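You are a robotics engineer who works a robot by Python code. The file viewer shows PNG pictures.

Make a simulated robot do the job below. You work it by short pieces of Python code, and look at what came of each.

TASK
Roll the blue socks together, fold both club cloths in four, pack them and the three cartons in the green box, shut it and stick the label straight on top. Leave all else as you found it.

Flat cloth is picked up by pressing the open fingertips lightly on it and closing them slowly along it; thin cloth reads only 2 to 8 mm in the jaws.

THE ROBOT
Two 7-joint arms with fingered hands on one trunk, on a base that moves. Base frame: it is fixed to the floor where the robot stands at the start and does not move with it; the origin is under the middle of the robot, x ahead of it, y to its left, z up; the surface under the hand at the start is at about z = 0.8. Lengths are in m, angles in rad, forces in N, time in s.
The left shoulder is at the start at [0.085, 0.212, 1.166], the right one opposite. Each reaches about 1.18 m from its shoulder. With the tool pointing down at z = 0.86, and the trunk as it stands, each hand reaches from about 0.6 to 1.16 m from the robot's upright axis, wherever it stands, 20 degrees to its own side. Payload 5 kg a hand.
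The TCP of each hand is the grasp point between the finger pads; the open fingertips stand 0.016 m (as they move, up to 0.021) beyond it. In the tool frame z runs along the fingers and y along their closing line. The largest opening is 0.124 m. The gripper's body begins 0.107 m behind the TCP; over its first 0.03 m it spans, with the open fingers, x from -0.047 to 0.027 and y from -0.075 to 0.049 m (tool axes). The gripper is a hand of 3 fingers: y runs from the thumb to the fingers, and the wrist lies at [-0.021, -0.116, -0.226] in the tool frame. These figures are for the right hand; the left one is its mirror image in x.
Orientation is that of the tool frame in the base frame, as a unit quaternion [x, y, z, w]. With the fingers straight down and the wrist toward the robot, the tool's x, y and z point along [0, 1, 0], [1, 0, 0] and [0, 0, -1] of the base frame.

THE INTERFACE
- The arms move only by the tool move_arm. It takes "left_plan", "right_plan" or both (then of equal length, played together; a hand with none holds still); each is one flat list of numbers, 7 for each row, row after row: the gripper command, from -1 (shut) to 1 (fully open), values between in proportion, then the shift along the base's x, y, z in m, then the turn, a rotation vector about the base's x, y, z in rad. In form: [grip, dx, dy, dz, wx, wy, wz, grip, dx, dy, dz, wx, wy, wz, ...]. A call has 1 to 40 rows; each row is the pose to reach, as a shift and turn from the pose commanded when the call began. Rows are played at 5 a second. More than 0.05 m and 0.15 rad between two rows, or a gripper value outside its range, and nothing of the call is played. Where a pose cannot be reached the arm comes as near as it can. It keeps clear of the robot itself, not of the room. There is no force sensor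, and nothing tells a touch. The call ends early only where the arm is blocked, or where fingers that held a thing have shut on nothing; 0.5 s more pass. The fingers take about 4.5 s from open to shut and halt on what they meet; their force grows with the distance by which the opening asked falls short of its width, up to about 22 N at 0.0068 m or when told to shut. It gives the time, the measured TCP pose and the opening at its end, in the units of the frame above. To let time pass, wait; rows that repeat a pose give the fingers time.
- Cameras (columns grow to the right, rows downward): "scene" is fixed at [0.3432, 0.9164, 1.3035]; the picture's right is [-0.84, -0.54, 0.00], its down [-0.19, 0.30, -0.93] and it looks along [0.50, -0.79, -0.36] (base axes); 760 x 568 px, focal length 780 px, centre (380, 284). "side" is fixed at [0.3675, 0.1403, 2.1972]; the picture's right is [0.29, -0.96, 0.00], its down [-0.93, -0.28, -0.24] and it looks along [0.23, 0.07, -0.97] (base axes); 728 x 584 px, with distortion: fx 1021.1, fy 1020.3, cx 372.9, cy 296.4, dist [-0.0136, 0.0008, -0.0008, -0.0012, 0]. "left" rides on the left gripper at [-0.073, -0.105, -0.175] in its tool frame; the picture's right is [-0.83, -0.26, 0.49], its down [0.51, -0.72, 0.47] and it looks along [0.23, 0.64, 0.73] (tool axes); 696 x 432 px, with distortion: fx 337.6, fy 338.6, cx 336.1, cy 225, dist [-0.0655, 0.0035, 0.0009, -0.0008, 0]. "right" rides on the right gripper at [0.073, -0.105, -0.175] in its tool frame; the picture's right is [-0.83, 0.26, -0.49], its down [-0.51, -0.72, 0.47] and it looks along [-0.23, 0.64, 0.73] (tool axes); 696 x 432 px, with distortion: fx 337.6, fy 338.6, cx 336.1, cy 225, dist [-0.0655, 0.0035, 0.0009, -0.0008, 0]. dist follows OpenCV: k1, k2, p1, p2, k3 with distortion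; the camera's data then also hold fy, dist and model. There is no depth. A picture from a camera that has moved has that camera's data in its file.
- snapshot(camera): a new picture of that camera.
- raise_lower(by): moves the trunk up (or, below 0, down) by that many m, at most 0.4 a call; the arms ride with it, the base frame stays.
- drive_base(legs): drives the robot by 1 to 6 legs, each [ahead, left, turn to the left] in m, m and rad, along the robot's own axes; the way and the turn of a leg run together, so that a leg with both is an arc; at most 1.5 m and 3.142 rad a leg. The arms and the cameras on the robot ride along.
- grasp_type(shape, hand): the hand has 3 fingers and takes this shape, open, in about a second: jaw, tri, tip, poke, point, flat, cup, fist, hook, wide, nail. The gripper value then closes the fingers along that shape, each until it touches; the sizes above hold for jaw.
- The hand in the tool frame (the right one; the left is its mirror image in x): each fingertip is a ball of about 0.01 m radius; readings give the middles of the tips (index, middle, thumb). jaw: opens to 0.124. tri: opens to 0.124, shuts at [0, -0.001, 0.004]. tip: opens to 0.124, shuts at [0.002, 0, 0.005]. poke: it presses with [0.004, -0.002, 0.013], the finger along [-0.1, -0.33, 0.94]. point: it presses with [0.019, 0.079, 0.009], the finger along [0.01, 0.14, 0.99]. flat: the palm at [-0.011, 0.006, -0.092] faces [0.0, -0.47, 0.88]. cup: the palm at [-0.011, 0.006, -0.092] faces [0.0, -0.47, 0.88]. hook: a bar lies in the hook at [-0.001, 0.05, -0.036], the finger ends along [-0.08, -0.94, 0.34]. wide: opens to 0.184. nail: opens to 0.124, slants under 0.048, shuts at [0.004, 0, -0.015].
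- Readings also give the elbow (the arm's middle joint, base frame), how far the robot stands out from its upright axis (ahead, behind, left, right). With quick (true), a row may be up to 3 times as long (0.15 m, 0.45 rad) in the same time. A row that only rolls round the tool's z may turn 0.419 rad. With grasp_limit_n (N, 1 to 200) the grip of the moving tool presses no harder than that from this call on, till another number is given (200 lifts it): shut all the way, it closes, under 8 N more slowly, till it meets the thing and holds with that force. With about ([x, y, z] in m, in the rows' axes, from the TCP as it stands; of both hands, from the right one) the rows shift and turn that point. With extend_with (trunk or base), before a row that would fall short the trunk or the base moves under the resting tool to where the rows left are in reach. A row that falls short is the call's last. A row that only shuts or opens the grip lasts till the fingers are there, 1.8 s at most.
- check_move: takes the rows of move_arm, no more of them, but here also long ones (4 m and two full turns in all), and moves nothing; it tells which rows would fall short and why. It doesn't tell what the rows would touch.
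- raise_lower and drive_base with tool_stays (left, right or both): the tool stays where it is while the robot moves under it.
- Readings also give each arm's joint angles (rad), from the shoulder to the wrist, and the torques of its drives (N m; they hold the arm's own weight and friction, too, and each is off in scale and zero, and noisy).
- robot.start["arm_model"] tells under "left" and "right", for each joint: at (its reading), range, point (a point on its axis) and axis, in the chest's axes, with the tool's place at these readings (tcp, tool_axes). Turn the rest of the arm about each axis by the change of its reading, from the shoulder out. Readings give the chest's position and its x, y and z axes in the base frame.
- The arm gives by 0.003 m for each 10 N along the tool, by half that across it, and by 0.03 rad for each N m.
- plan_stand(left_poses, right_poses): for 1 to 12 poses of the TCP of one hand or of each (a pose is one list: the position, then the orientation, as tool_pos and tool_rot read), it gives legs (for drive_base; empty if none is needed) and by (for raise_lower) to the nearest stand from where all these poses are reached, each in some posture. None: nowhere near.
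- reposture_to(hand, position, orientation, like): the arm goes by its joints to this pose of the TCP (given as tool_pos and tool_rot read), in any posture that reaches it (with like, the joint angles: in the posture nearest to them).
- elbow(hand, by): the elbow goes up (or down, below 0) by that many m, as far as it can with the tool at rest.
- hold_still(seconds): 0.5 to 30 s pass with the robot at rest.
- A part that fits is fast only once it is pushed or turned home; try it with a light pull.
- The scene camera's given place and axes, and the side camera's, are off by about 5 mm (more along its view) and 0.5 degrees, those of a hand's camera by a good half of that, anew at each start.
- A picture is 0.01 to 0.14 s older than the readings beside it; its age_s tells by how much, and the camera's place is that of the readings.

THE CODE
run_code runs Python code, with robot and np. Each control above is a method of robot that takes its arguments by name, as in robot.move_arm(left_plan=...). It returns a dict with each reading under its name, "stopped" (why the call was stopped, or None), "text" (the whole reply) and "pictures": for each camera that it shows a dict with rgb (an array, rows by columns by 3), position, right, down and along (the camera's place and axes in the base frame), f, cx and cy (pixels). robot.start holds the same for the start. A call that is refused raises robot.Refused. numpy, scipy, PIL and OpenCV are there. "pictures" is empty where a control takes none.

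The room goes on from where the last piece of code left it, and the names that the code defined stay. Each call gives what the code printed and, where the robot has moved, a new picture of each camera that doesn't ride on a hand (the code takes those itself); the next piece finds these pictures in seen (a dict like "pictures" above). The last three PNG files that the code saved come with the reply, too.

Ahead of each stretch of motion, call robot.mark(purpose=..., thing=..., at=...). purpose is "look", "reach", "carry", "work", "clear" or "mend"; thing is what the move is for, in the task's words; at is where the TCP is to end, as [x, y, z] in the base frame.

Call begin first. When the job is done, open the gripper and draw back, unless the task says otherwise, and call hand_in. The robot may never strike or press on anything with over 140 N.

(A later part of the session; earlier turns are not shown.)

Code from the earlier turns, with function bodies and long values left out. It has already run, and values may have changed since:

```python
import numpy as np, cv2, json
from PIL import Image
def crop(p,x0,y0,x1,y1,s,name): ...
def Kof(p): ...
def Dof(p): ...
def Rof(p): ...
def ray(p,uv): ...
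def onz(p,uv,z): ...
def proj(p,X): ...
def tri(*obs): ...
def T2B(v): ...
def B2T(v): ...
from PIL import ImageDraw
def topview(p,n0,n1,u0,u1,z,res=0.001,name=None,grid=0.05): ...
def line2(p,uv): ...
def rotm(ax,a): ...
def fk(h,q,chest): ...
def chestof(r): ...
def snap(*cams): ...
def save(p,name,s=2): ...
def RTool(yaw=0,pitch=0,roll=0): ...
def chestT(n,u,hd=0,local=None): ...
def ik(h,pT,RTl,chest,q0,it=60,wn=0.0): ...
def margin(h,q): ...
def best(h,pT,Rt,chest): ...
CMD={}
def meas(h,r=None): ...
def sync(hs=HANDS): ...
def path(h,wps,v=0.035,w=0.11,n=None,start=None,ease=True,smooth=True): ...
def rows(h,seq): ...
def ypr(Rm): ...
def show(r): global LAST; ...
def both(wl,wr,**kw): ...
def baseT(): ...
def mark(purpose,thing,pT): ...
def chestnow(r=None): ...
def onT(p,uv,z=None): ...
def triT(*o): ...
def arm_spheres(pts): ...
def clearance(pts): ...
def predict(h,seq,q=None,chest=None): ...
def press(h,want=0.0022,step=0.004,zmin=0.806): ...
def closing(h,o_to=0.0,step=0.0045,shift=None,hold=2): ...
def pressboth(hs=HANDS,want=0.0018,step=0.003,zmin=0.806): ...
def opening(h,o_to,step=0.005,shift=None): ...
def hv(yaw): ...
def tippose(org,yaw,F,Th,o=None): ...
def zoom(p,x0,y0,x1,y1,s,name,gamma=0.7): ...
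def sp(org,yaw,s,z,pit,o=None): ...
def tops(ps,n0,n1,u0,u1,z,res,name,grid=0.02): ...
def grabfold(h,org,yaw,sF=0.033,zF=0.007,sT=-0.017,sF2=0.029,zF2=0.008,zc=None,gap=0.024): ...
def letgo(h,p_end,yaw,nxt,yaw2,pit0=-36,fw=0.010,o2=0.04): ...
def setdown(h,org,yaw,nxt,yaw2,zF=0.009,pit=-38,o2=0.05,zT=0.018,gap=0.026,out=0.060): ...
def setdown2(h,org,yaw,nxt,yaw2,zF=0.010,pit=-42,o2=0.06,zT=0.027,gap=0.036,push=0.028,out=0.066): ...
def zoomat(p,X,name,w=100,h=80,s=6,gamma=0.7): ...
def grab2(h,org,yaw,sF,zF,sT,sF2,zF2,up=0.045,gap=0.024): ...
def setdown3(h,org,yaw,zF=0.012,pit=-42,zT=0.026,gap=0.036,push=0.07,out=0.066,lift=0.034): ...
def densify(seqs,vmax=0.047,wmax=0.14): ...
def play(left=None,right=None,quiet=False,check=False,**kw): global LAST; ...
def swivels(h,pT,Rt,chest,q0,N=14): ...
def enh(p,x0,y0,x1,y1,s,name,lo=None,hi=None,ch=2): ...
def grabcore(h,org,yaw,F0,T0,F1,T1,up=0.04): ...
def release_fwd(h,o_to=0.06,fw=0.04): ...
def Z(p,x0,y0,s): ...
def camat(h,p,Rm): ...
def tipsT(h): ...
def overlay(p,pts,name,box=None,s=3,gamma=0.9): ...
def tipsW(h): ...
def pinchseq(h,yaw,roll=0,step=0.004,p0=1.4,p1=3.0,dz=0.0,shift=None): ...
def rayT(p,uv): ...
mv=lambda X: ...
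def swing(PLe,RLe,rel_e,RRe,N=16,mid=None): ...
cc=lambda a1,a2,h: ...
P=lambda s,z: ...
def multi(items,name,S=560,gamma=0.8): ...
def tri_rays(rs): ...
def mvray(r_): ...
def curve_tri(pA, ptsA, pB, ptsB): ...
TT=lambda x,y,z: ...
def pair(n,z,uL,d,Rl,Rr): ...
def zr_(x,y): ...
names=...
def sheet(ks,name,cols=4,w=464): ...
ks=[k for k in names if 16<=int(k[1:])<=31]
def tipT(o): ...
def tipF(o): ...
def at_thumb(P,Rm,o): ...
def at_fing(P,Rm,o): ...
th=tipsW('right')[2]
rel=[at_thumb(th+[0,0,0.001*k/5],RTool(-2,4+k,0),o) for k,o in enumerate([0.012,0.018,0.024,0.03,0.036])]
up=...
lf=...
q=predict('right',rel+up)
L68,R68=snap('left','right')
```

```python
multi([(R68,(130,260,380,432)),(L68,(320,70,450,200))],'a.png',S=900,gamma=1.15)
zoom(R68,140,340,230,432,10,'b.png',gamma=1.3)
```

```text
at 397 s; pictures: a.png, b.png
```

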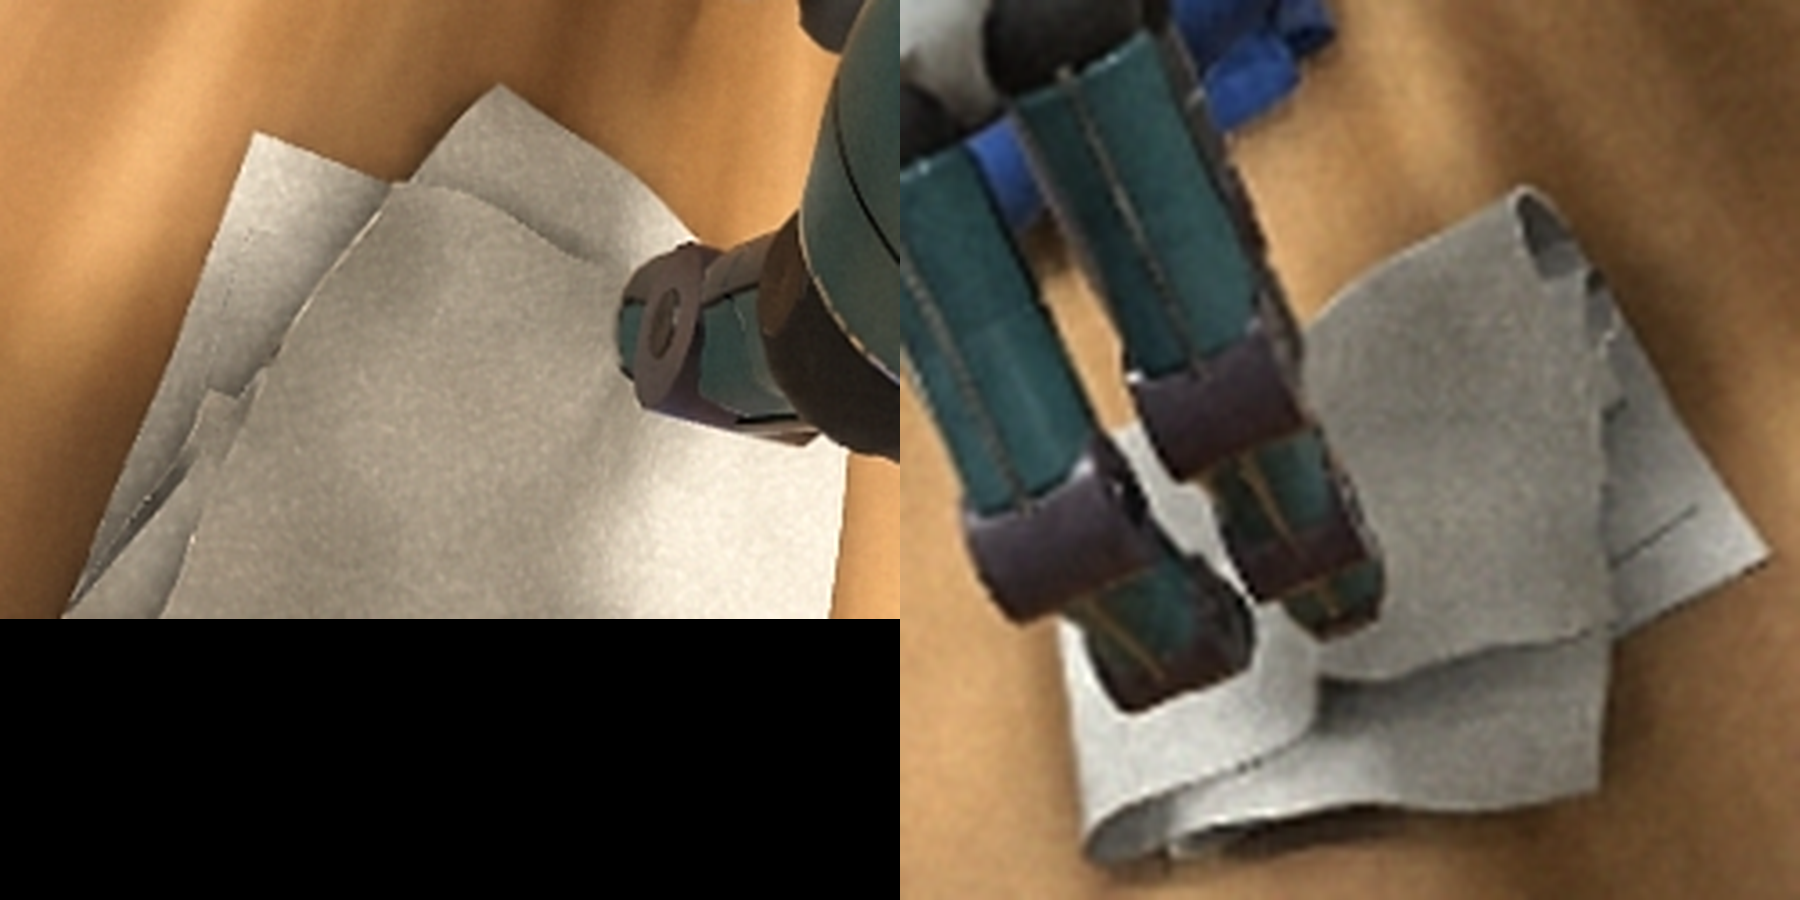

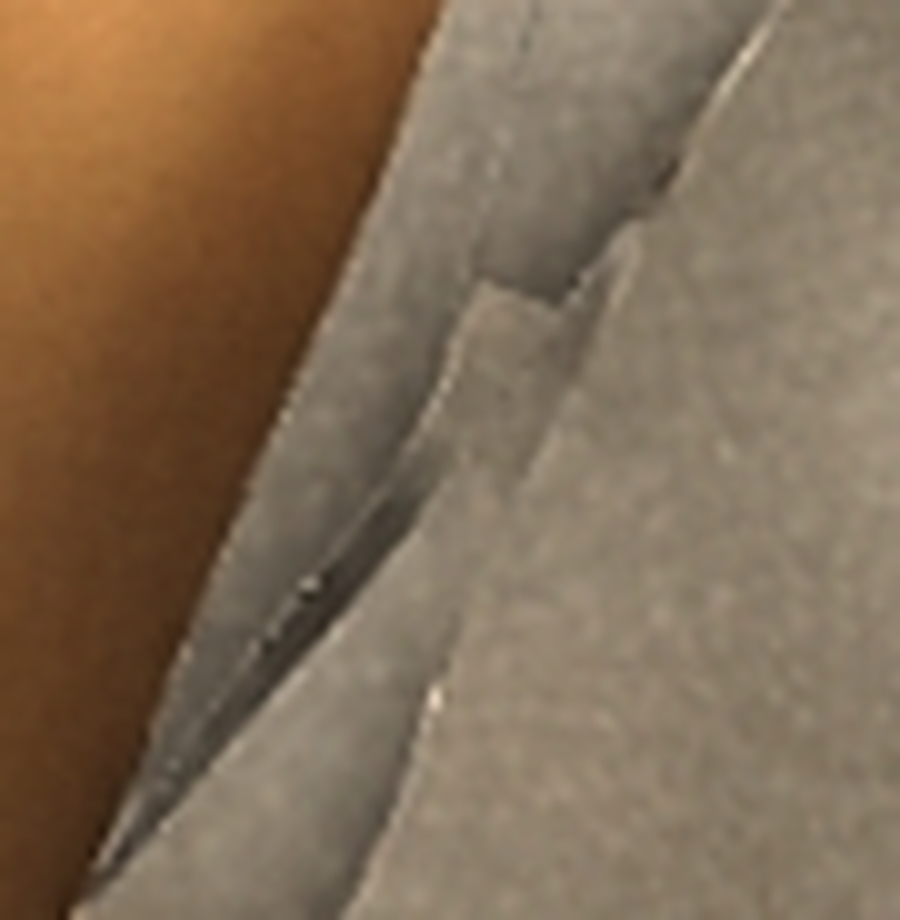

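```python
mark('mend','white club cloth',(0.667,0.70,0.826))
Rw=RTool(75,9,0)
p1=at_thumb((0.648,0.648,0.824),Rw,0.052)
play(right=path('right',[(p1[0]+[0,0,0.02],Rw,0.052),p1],v=0.018))
press('right',want=0.002,step=0.003,zmin=0.816)
L69,R69=snap('left','right')
print(np.round(tipsW('right'),4))
multi([(R69,(130,200,400,432)),(L69,(320,70,450,200))],'a.png',S=800,gamma=1.1)
```

```text
stopped: None clock 397.9
left [0.6883 0.905  0.9577] ypr [-84.4   2.1   0.1] err mm [-1.7  0.   2.7] open 0.0 elbow [0.295 1.212 1.139] 
   q [0.991, 0.686, -0.822, 1.426, 1.573, -1.323, -1.018] tq [38.24, 9.47, 10.02, 6.74, 1.46, 1.1, -0.19]
right [0.6575 0.6829 0.8338] ypr [75.   9.1 -0.2] err mm [ 0.  -0.5 -0. ] open 0.0501 elbow [0.308 0.25  1.122] 
   q [1.007, 0.632, -1.22, 1.466, 1.578, -0.768, -0.803] tq [36.64, 6.53, 13.79, 12.15, 0.69, 0.54, -0.62]
right z cmd 0.8308 meas 0.8306 tq 37.11
right z cmd 0.8278 meas 0.8297 tq 33.1
[[0.6591 0.7201 0.8311]
 [0.6819 0.7149 0.8313]
 [0.6486 0.6488 0.82  ]]
at 399 s; pictures: scene, side, a.png
```

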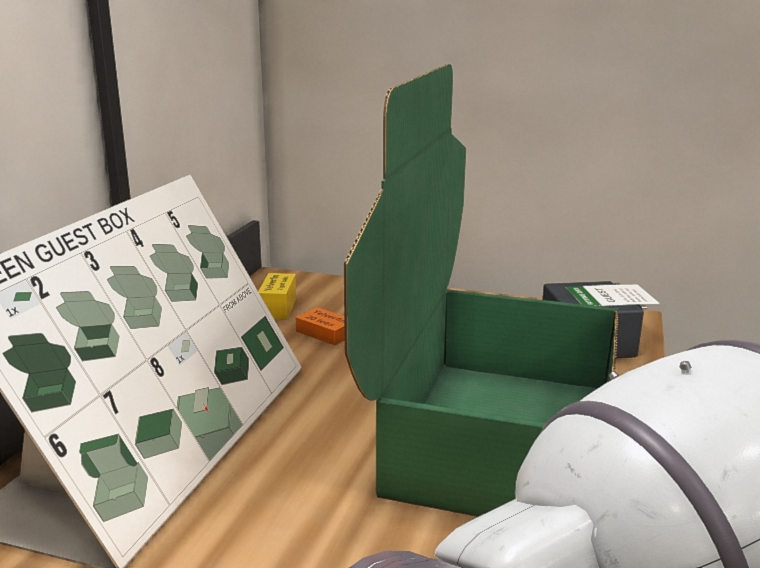

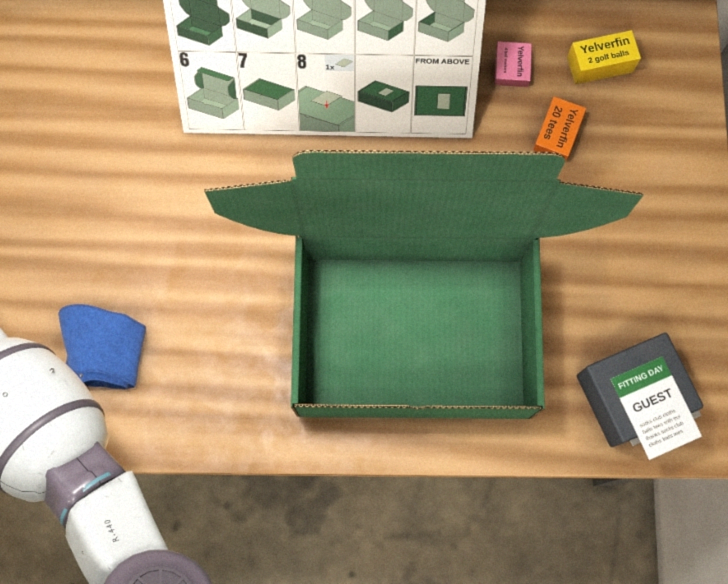

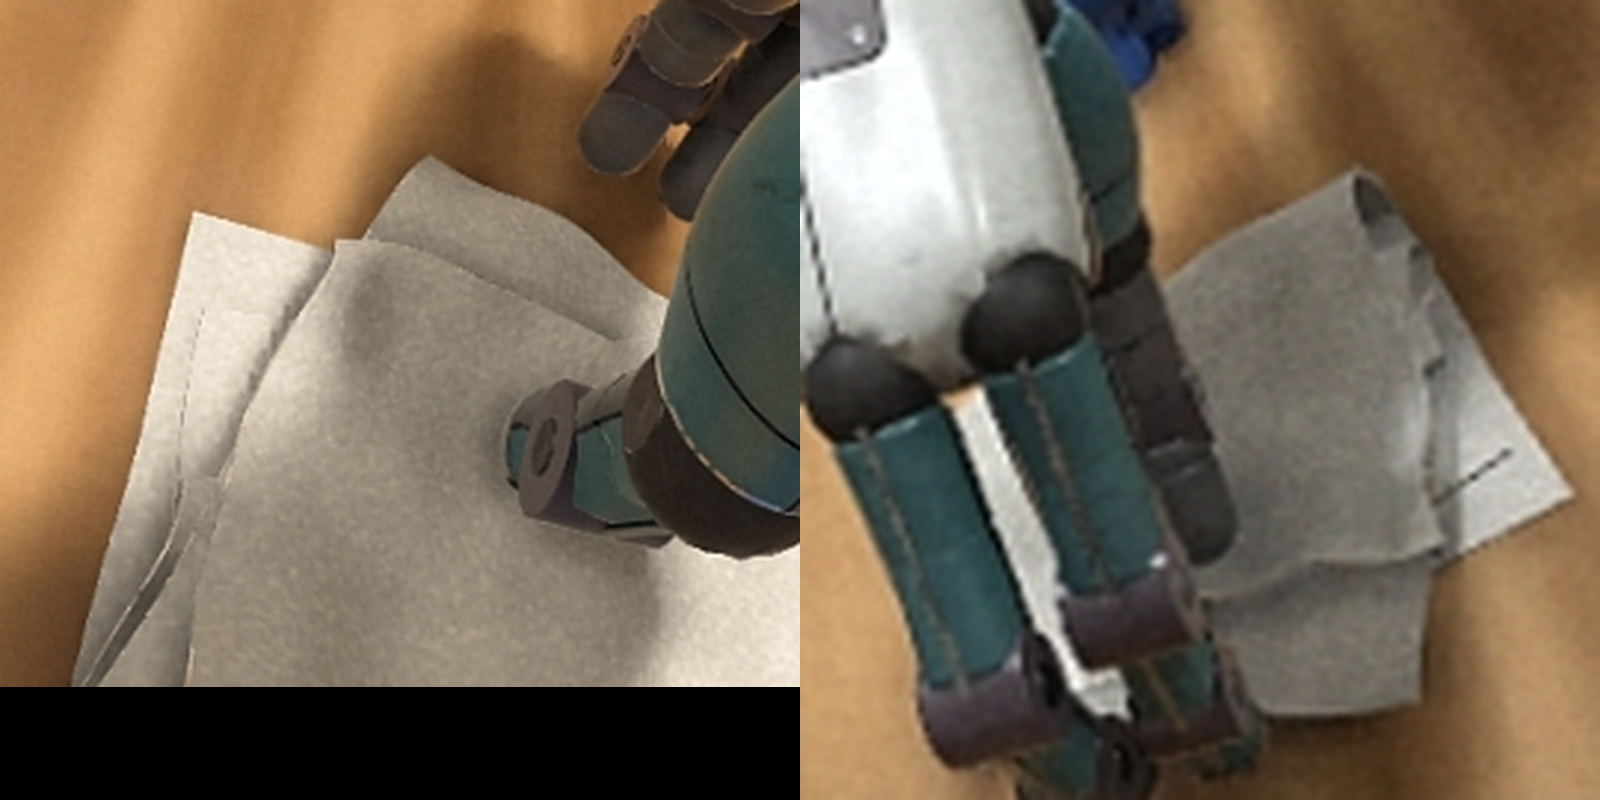

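```python
p0=CMD['right'][0].copy()
play(right=path('right',[(p0+[0.010,0.017,0.0003],None,None)],n=5))
L70,R70=snap('left','right')
print(np.round(tipsW('right'),4))
multi([(R70,(130,200,400,432)),(L70,(320,70,450,200))],'a.png',S=800,gamma=1.1)
tops([R69,R70],0.55,0.73,0.58,0.76,0.811,0.0003,'b.png')
```

```text
stopped: None clock 400.7
left [0.6878 0.905  0.9578] ypr [-84.4   2.1   0.1] err mm [-2.2 -0.   2.8] open 0.0 elbow [0.295 1.212 1.139] 
   q [0.991, 0.686, -0.822, 1.426, 1.573, -1.323, -1.018] tq [38.22, 9.31, 8.31, 6.6, 1.42, 1.21, -0.09]
right [0.6677 0.7    0.83  ] ypr [75.   8.8 -0.3] err mm [ 0.2 -0.3  1.9] open 0.0531 elbow [0.319 0.268 1.118] 
   q [1.016, 0.588, -1.222, 1.424, 1.564, -0.773, -0.799] tq [35.11, 4.47, 11.85, 11.3, 0.62, 0.61, -0.73]
[[0.6688 0.7371 0.8312]
 [0.6916 0.7319 0.8315]
 [0.6584 0.6658 0.8204]]
at 401 s; pictures: scene, side, a.png, _t.png, b.png
```

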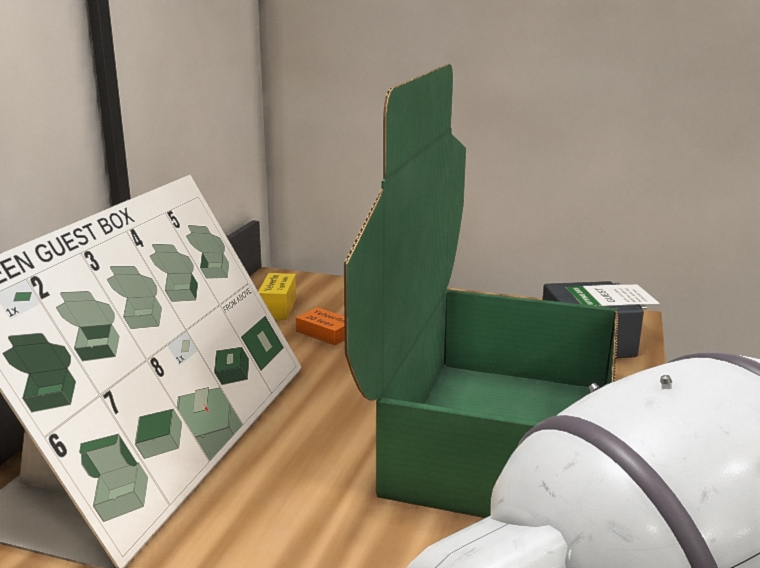

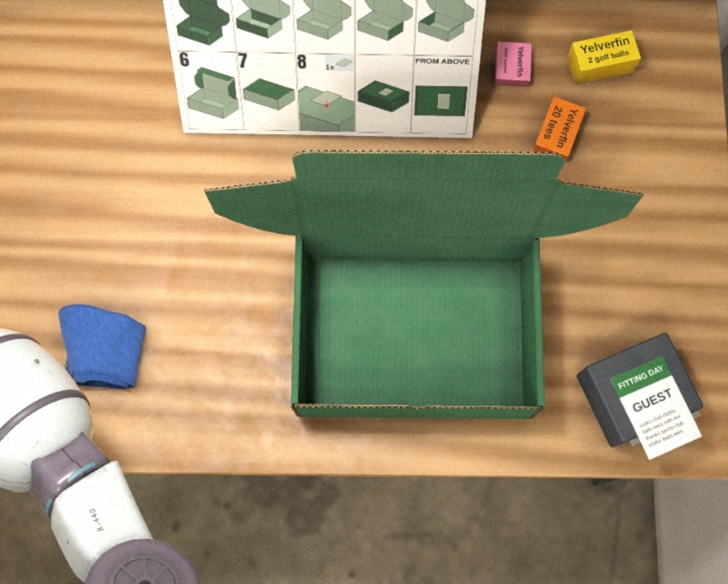

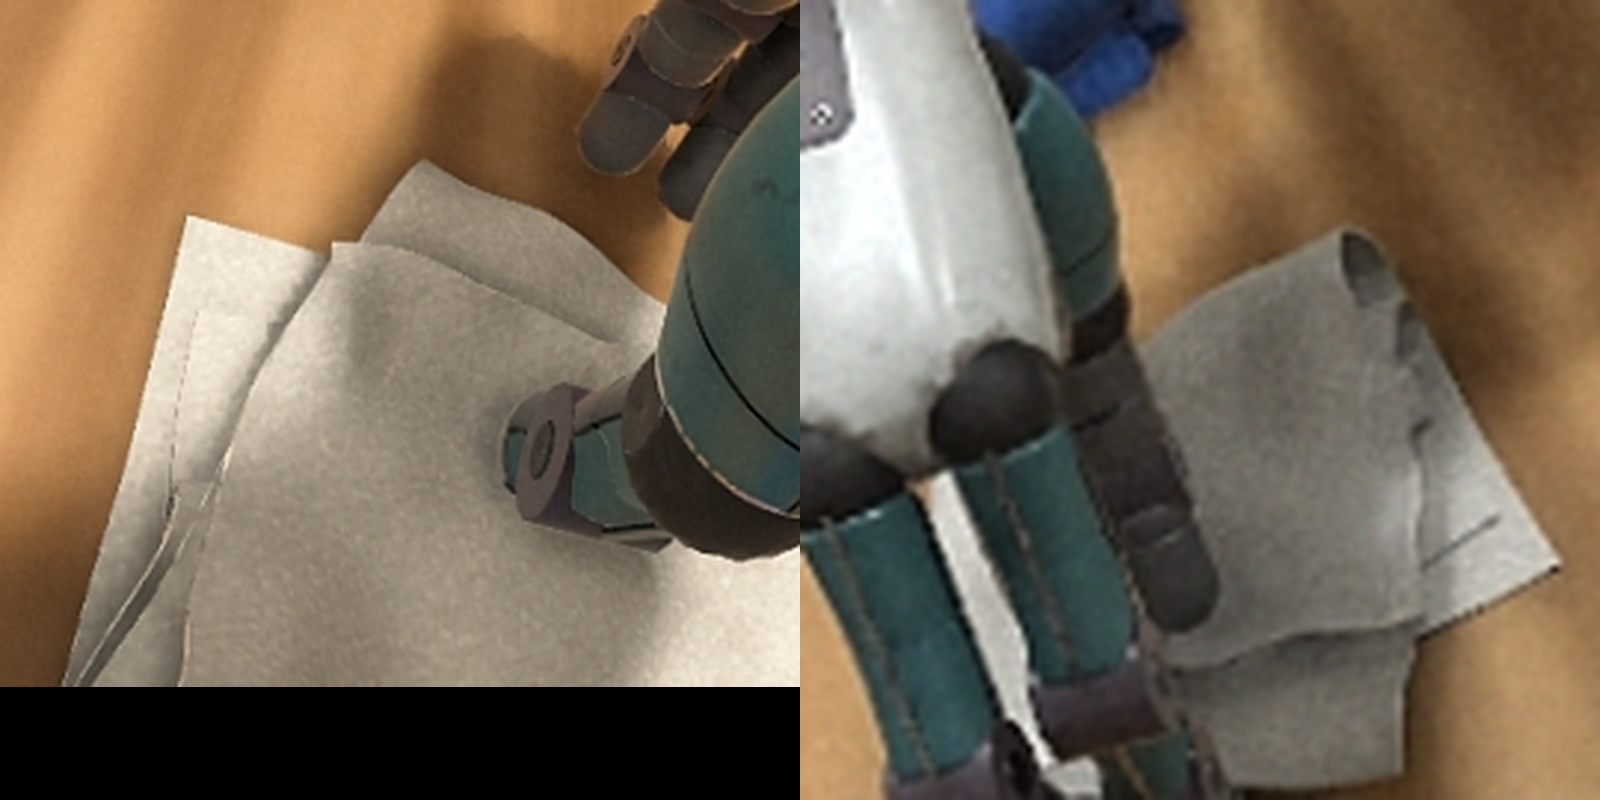

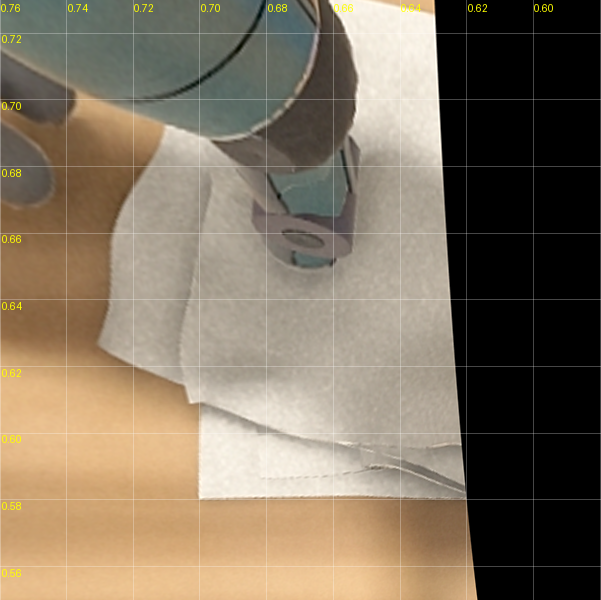

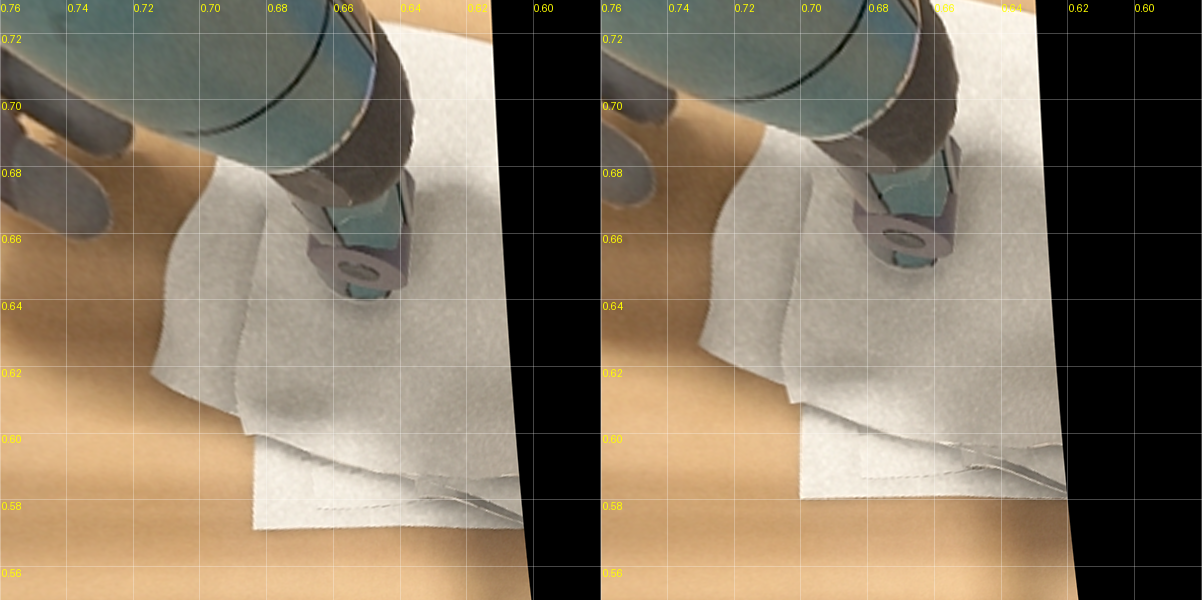

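```python
p0=CMD['right'][0].copy();p0[2]=0.834
play(right=[(p0,CMD['right'][1],0.052)]+path('right',[(p0+[0.006,0.016,0.0],None,None)],n=5,start=[p0,CMD['right'][1],0.052]))
L71,R71=snap('left','right')
print(np.round(tipsW('right'),4))
multi([(R71,(130,200,400,432)),(L71,(320,70,450,200))],'a.png',S=800,gamma=1.1)
tops([R70,R71],0.55,0.73,0.58,0.76,0.811,0.0003,'b.png')
```

```text
stopped: None clock 402.4
left [0.6882 0.905  0.9578] ypr [-84.4   2.1   0.1] err mm [-1.8 -0.   2.8] open 0.0 elbow [0.295 1.212 1.139] 
   q [0.991, 0.686, -0.822, 1.426, 1.573, -1.323, -1.018] tq [38.41, 9.06, 9.12, 6.84, 1.4, 1.07, -0.18]
right [0.6733 0.7157 0.8343] ypr [75.   8.9 -0.3] err mm [-0.2 -0.7  0.3] open 0.0522 elbow [0.325 0.279 1.117] 
   q [1.025, 0.562, -1.22, 1.41, 1.552, -0.777, -0.784] tq [38.45, 3.49, 13.0, 11.68, 0.62, 0.43, -0.6]
[[0.6744 0.7528 0.8356]
 [0.6972 0.7476 0.8359]
 [0.6645 0.6822 0.8256]]
at 402 s; pictures: scene, side, a.png, _t.png, b.png
```

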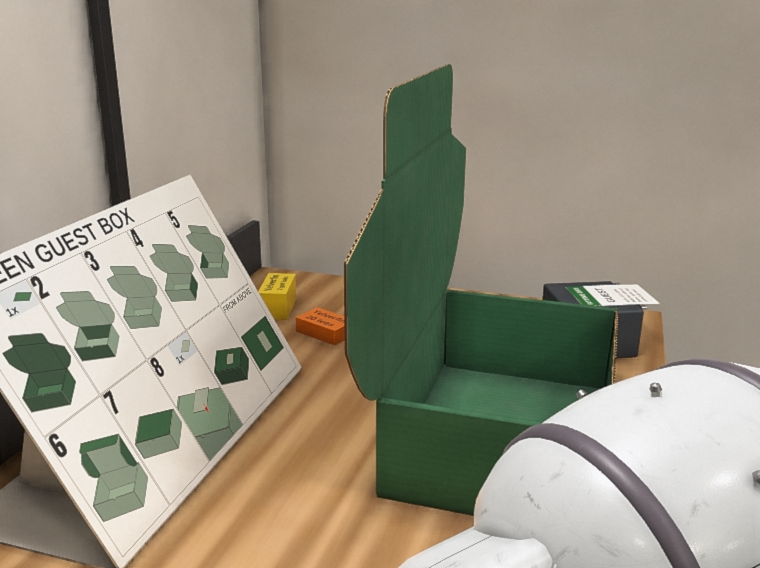

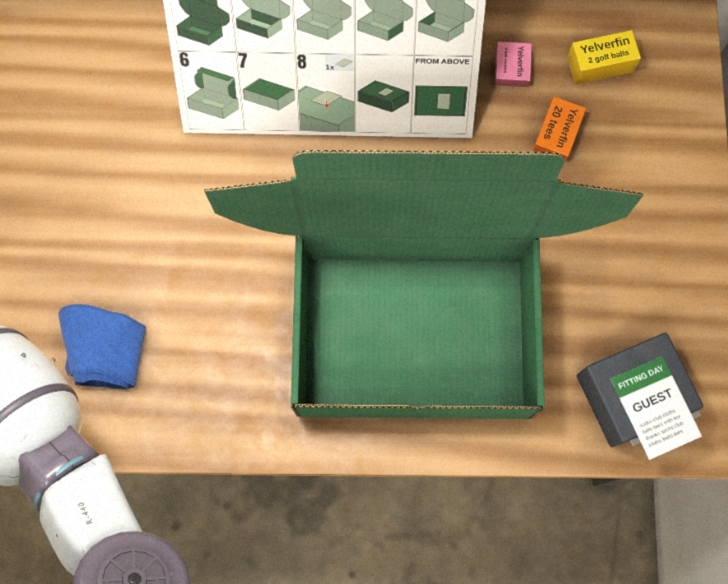

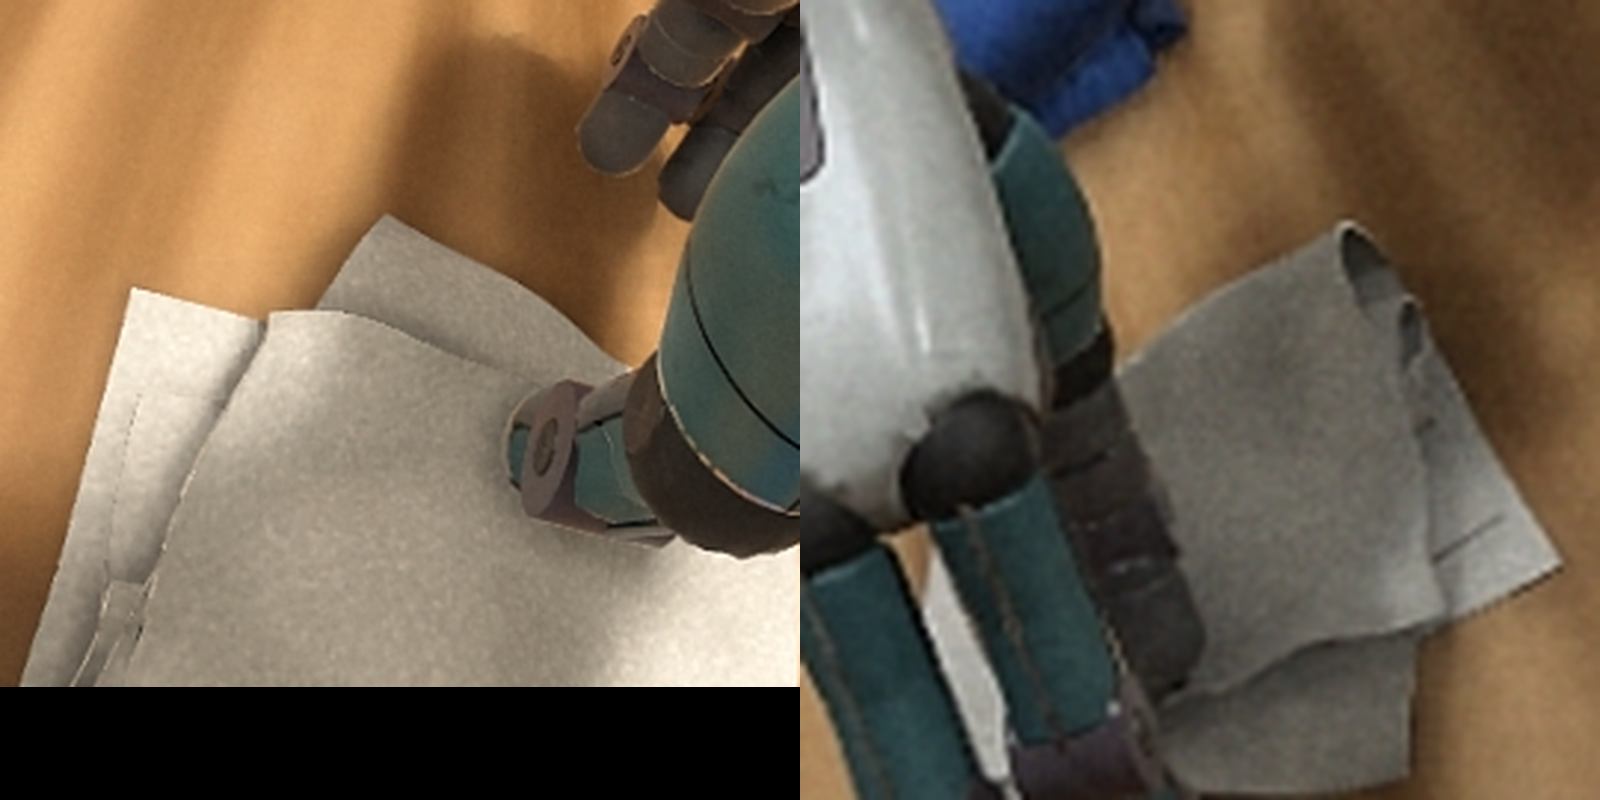

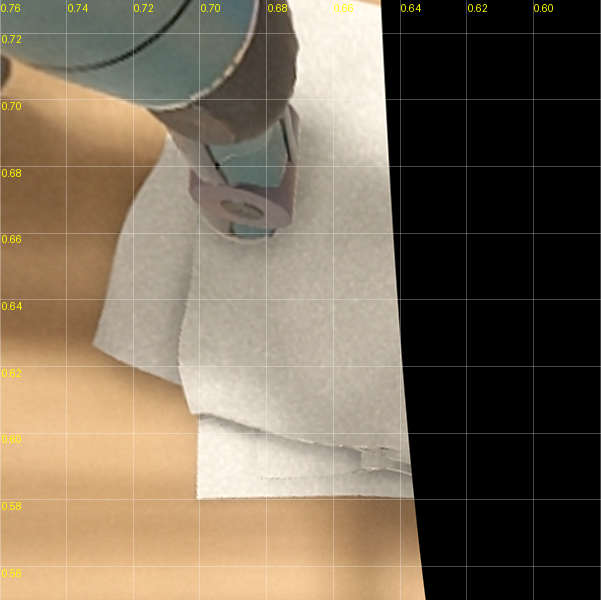

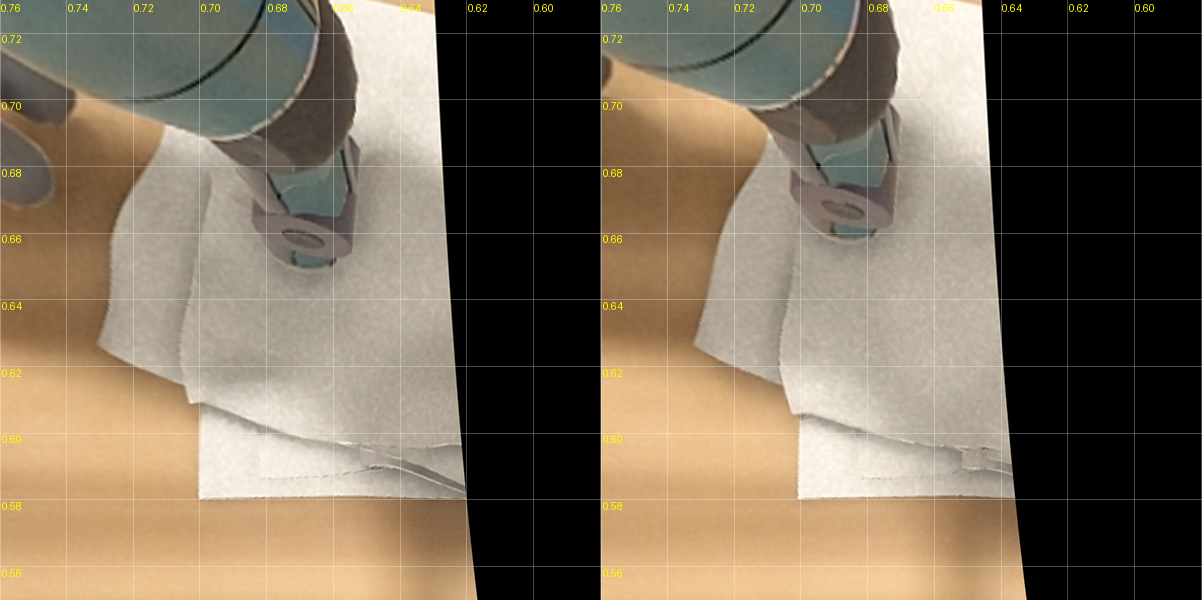

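```python
import linecache,re
ks_=sorted([k for k in linecache.cache if re.match(r'^<?code\d+',k)],key=lambda k:int(re.findall(r'\d+',k)[0]))
print(len(ks_),ks_[:3],ks_[-3:])
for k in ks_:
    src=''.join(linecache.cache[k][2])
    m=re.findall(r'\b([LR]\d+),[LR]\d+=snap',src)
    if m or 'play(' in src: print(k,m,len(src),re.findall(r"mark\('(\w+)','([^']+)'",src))
```

```text
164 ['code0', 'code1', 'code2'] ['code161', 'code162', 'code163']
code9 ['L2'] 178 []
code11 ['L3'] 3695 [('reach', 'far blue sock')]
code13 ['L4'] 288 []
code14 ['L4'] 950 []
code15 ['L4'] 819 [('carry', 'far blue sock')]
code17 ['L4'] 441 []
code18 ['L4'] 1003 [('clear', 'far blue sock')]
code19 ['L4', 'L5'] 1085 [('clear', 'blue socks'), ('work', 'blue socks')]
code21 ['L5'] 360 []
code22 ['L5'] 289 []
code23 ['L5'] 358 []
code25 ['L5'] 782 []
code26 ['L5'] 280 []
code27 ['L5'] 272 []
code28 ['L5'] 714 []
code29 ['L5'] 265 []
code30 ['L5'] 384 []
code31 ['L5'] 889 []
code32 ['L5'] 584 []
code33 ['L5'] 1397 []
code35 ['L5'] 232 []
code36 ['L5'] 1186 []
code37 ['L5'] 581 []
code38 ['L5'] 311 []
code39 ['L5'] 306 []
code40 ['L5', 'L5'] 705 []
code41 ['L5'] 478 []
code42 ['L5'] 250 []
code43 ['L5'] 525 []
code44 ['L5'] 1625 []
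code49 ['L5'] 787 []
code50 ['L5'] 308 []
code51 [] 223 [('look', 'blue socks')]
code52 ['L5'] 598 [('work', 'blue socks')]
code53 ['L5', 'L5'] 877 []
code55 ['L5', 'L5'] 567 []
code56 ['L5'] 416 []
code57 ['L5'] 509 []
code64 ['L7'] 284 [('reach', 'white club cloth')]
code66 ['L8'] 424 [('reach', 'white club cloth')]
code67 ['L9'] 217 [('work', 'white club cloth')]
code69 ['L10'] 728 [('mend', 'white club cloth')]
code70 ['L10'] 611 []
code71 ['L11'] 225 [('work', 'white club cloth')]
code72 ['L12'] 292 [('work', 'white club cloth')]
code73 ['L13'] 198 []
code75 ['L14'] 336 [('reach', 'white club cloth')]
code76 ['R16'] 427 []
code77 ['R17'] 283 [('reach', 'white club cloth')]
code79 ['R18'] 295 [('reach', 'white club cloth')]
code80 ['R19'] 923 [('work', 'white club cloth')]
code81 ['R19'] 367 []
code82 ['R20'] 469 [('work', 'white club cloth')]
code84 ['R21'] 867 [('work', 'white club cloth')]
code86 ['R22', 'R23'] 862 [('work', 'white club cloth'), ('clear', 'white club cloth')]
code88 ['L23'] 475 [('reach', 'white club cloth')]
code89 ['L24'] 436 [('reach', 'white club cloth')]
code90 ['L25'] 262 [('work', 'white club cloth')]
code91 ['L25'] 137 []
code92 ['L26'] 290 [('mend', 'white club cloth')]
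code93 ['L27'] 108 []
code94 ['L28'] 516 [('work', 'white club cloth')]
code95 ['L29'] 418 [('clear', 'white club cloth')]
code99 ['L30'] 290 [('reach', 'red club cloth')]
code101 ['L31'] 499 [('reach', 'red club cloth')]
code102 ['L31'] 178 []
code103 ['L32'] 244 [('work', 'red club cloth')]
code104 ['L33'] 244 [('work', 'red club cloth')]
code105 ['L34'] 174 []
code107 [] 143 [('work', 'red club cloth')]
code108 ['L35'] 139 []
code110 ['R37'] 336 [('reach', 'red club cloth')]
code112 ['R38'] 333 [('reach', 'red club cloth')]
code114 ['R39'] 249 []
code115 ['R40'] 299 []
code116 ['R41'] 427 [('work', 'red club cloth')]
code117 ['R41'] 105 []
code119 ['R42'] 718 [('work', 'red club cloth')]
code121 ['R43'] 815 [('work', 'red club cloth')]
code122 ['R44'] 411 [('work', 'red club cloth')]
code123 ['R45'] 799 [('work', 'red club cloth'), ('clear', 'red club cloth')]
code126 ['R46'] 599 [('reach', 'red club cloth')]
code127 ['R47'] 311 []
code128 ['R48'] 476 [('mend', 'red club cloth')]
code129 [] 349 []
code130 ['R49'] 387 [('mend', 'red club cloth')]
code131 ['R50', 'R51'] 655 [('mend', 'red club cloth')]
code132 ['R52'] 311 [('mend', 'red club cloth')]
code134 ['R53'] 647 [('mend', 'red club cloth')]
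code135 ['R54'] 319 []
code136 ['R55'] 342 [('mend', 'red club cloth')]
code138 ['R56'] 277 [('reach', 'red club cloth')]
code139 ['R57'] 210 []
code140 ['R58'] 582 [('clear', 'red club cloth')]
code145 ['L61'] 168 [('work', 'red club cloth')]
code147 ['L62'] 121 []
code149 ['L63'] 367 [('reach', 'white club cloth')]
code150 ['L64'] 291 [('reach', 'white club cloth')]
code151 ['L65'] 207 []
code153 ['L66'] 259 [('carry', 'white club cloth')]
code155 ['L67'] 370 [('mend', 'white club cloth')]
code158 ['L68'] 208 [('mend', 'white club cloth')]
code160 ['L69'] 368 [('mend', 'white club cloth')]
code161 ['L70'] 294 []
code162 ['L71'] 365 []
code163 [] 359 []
at 402 s; pictures: none, as the robot has not moved
```

```python
ks=[k for k in names if 34<=int(k[1:])<=57]
sheet(ks[:16],'a.png');sheet(ks[16:32],'b.png');sheet(ks[32:48],'c.png')
```

```text
at 402 s; pictures: a.png, b.png, c.png
```

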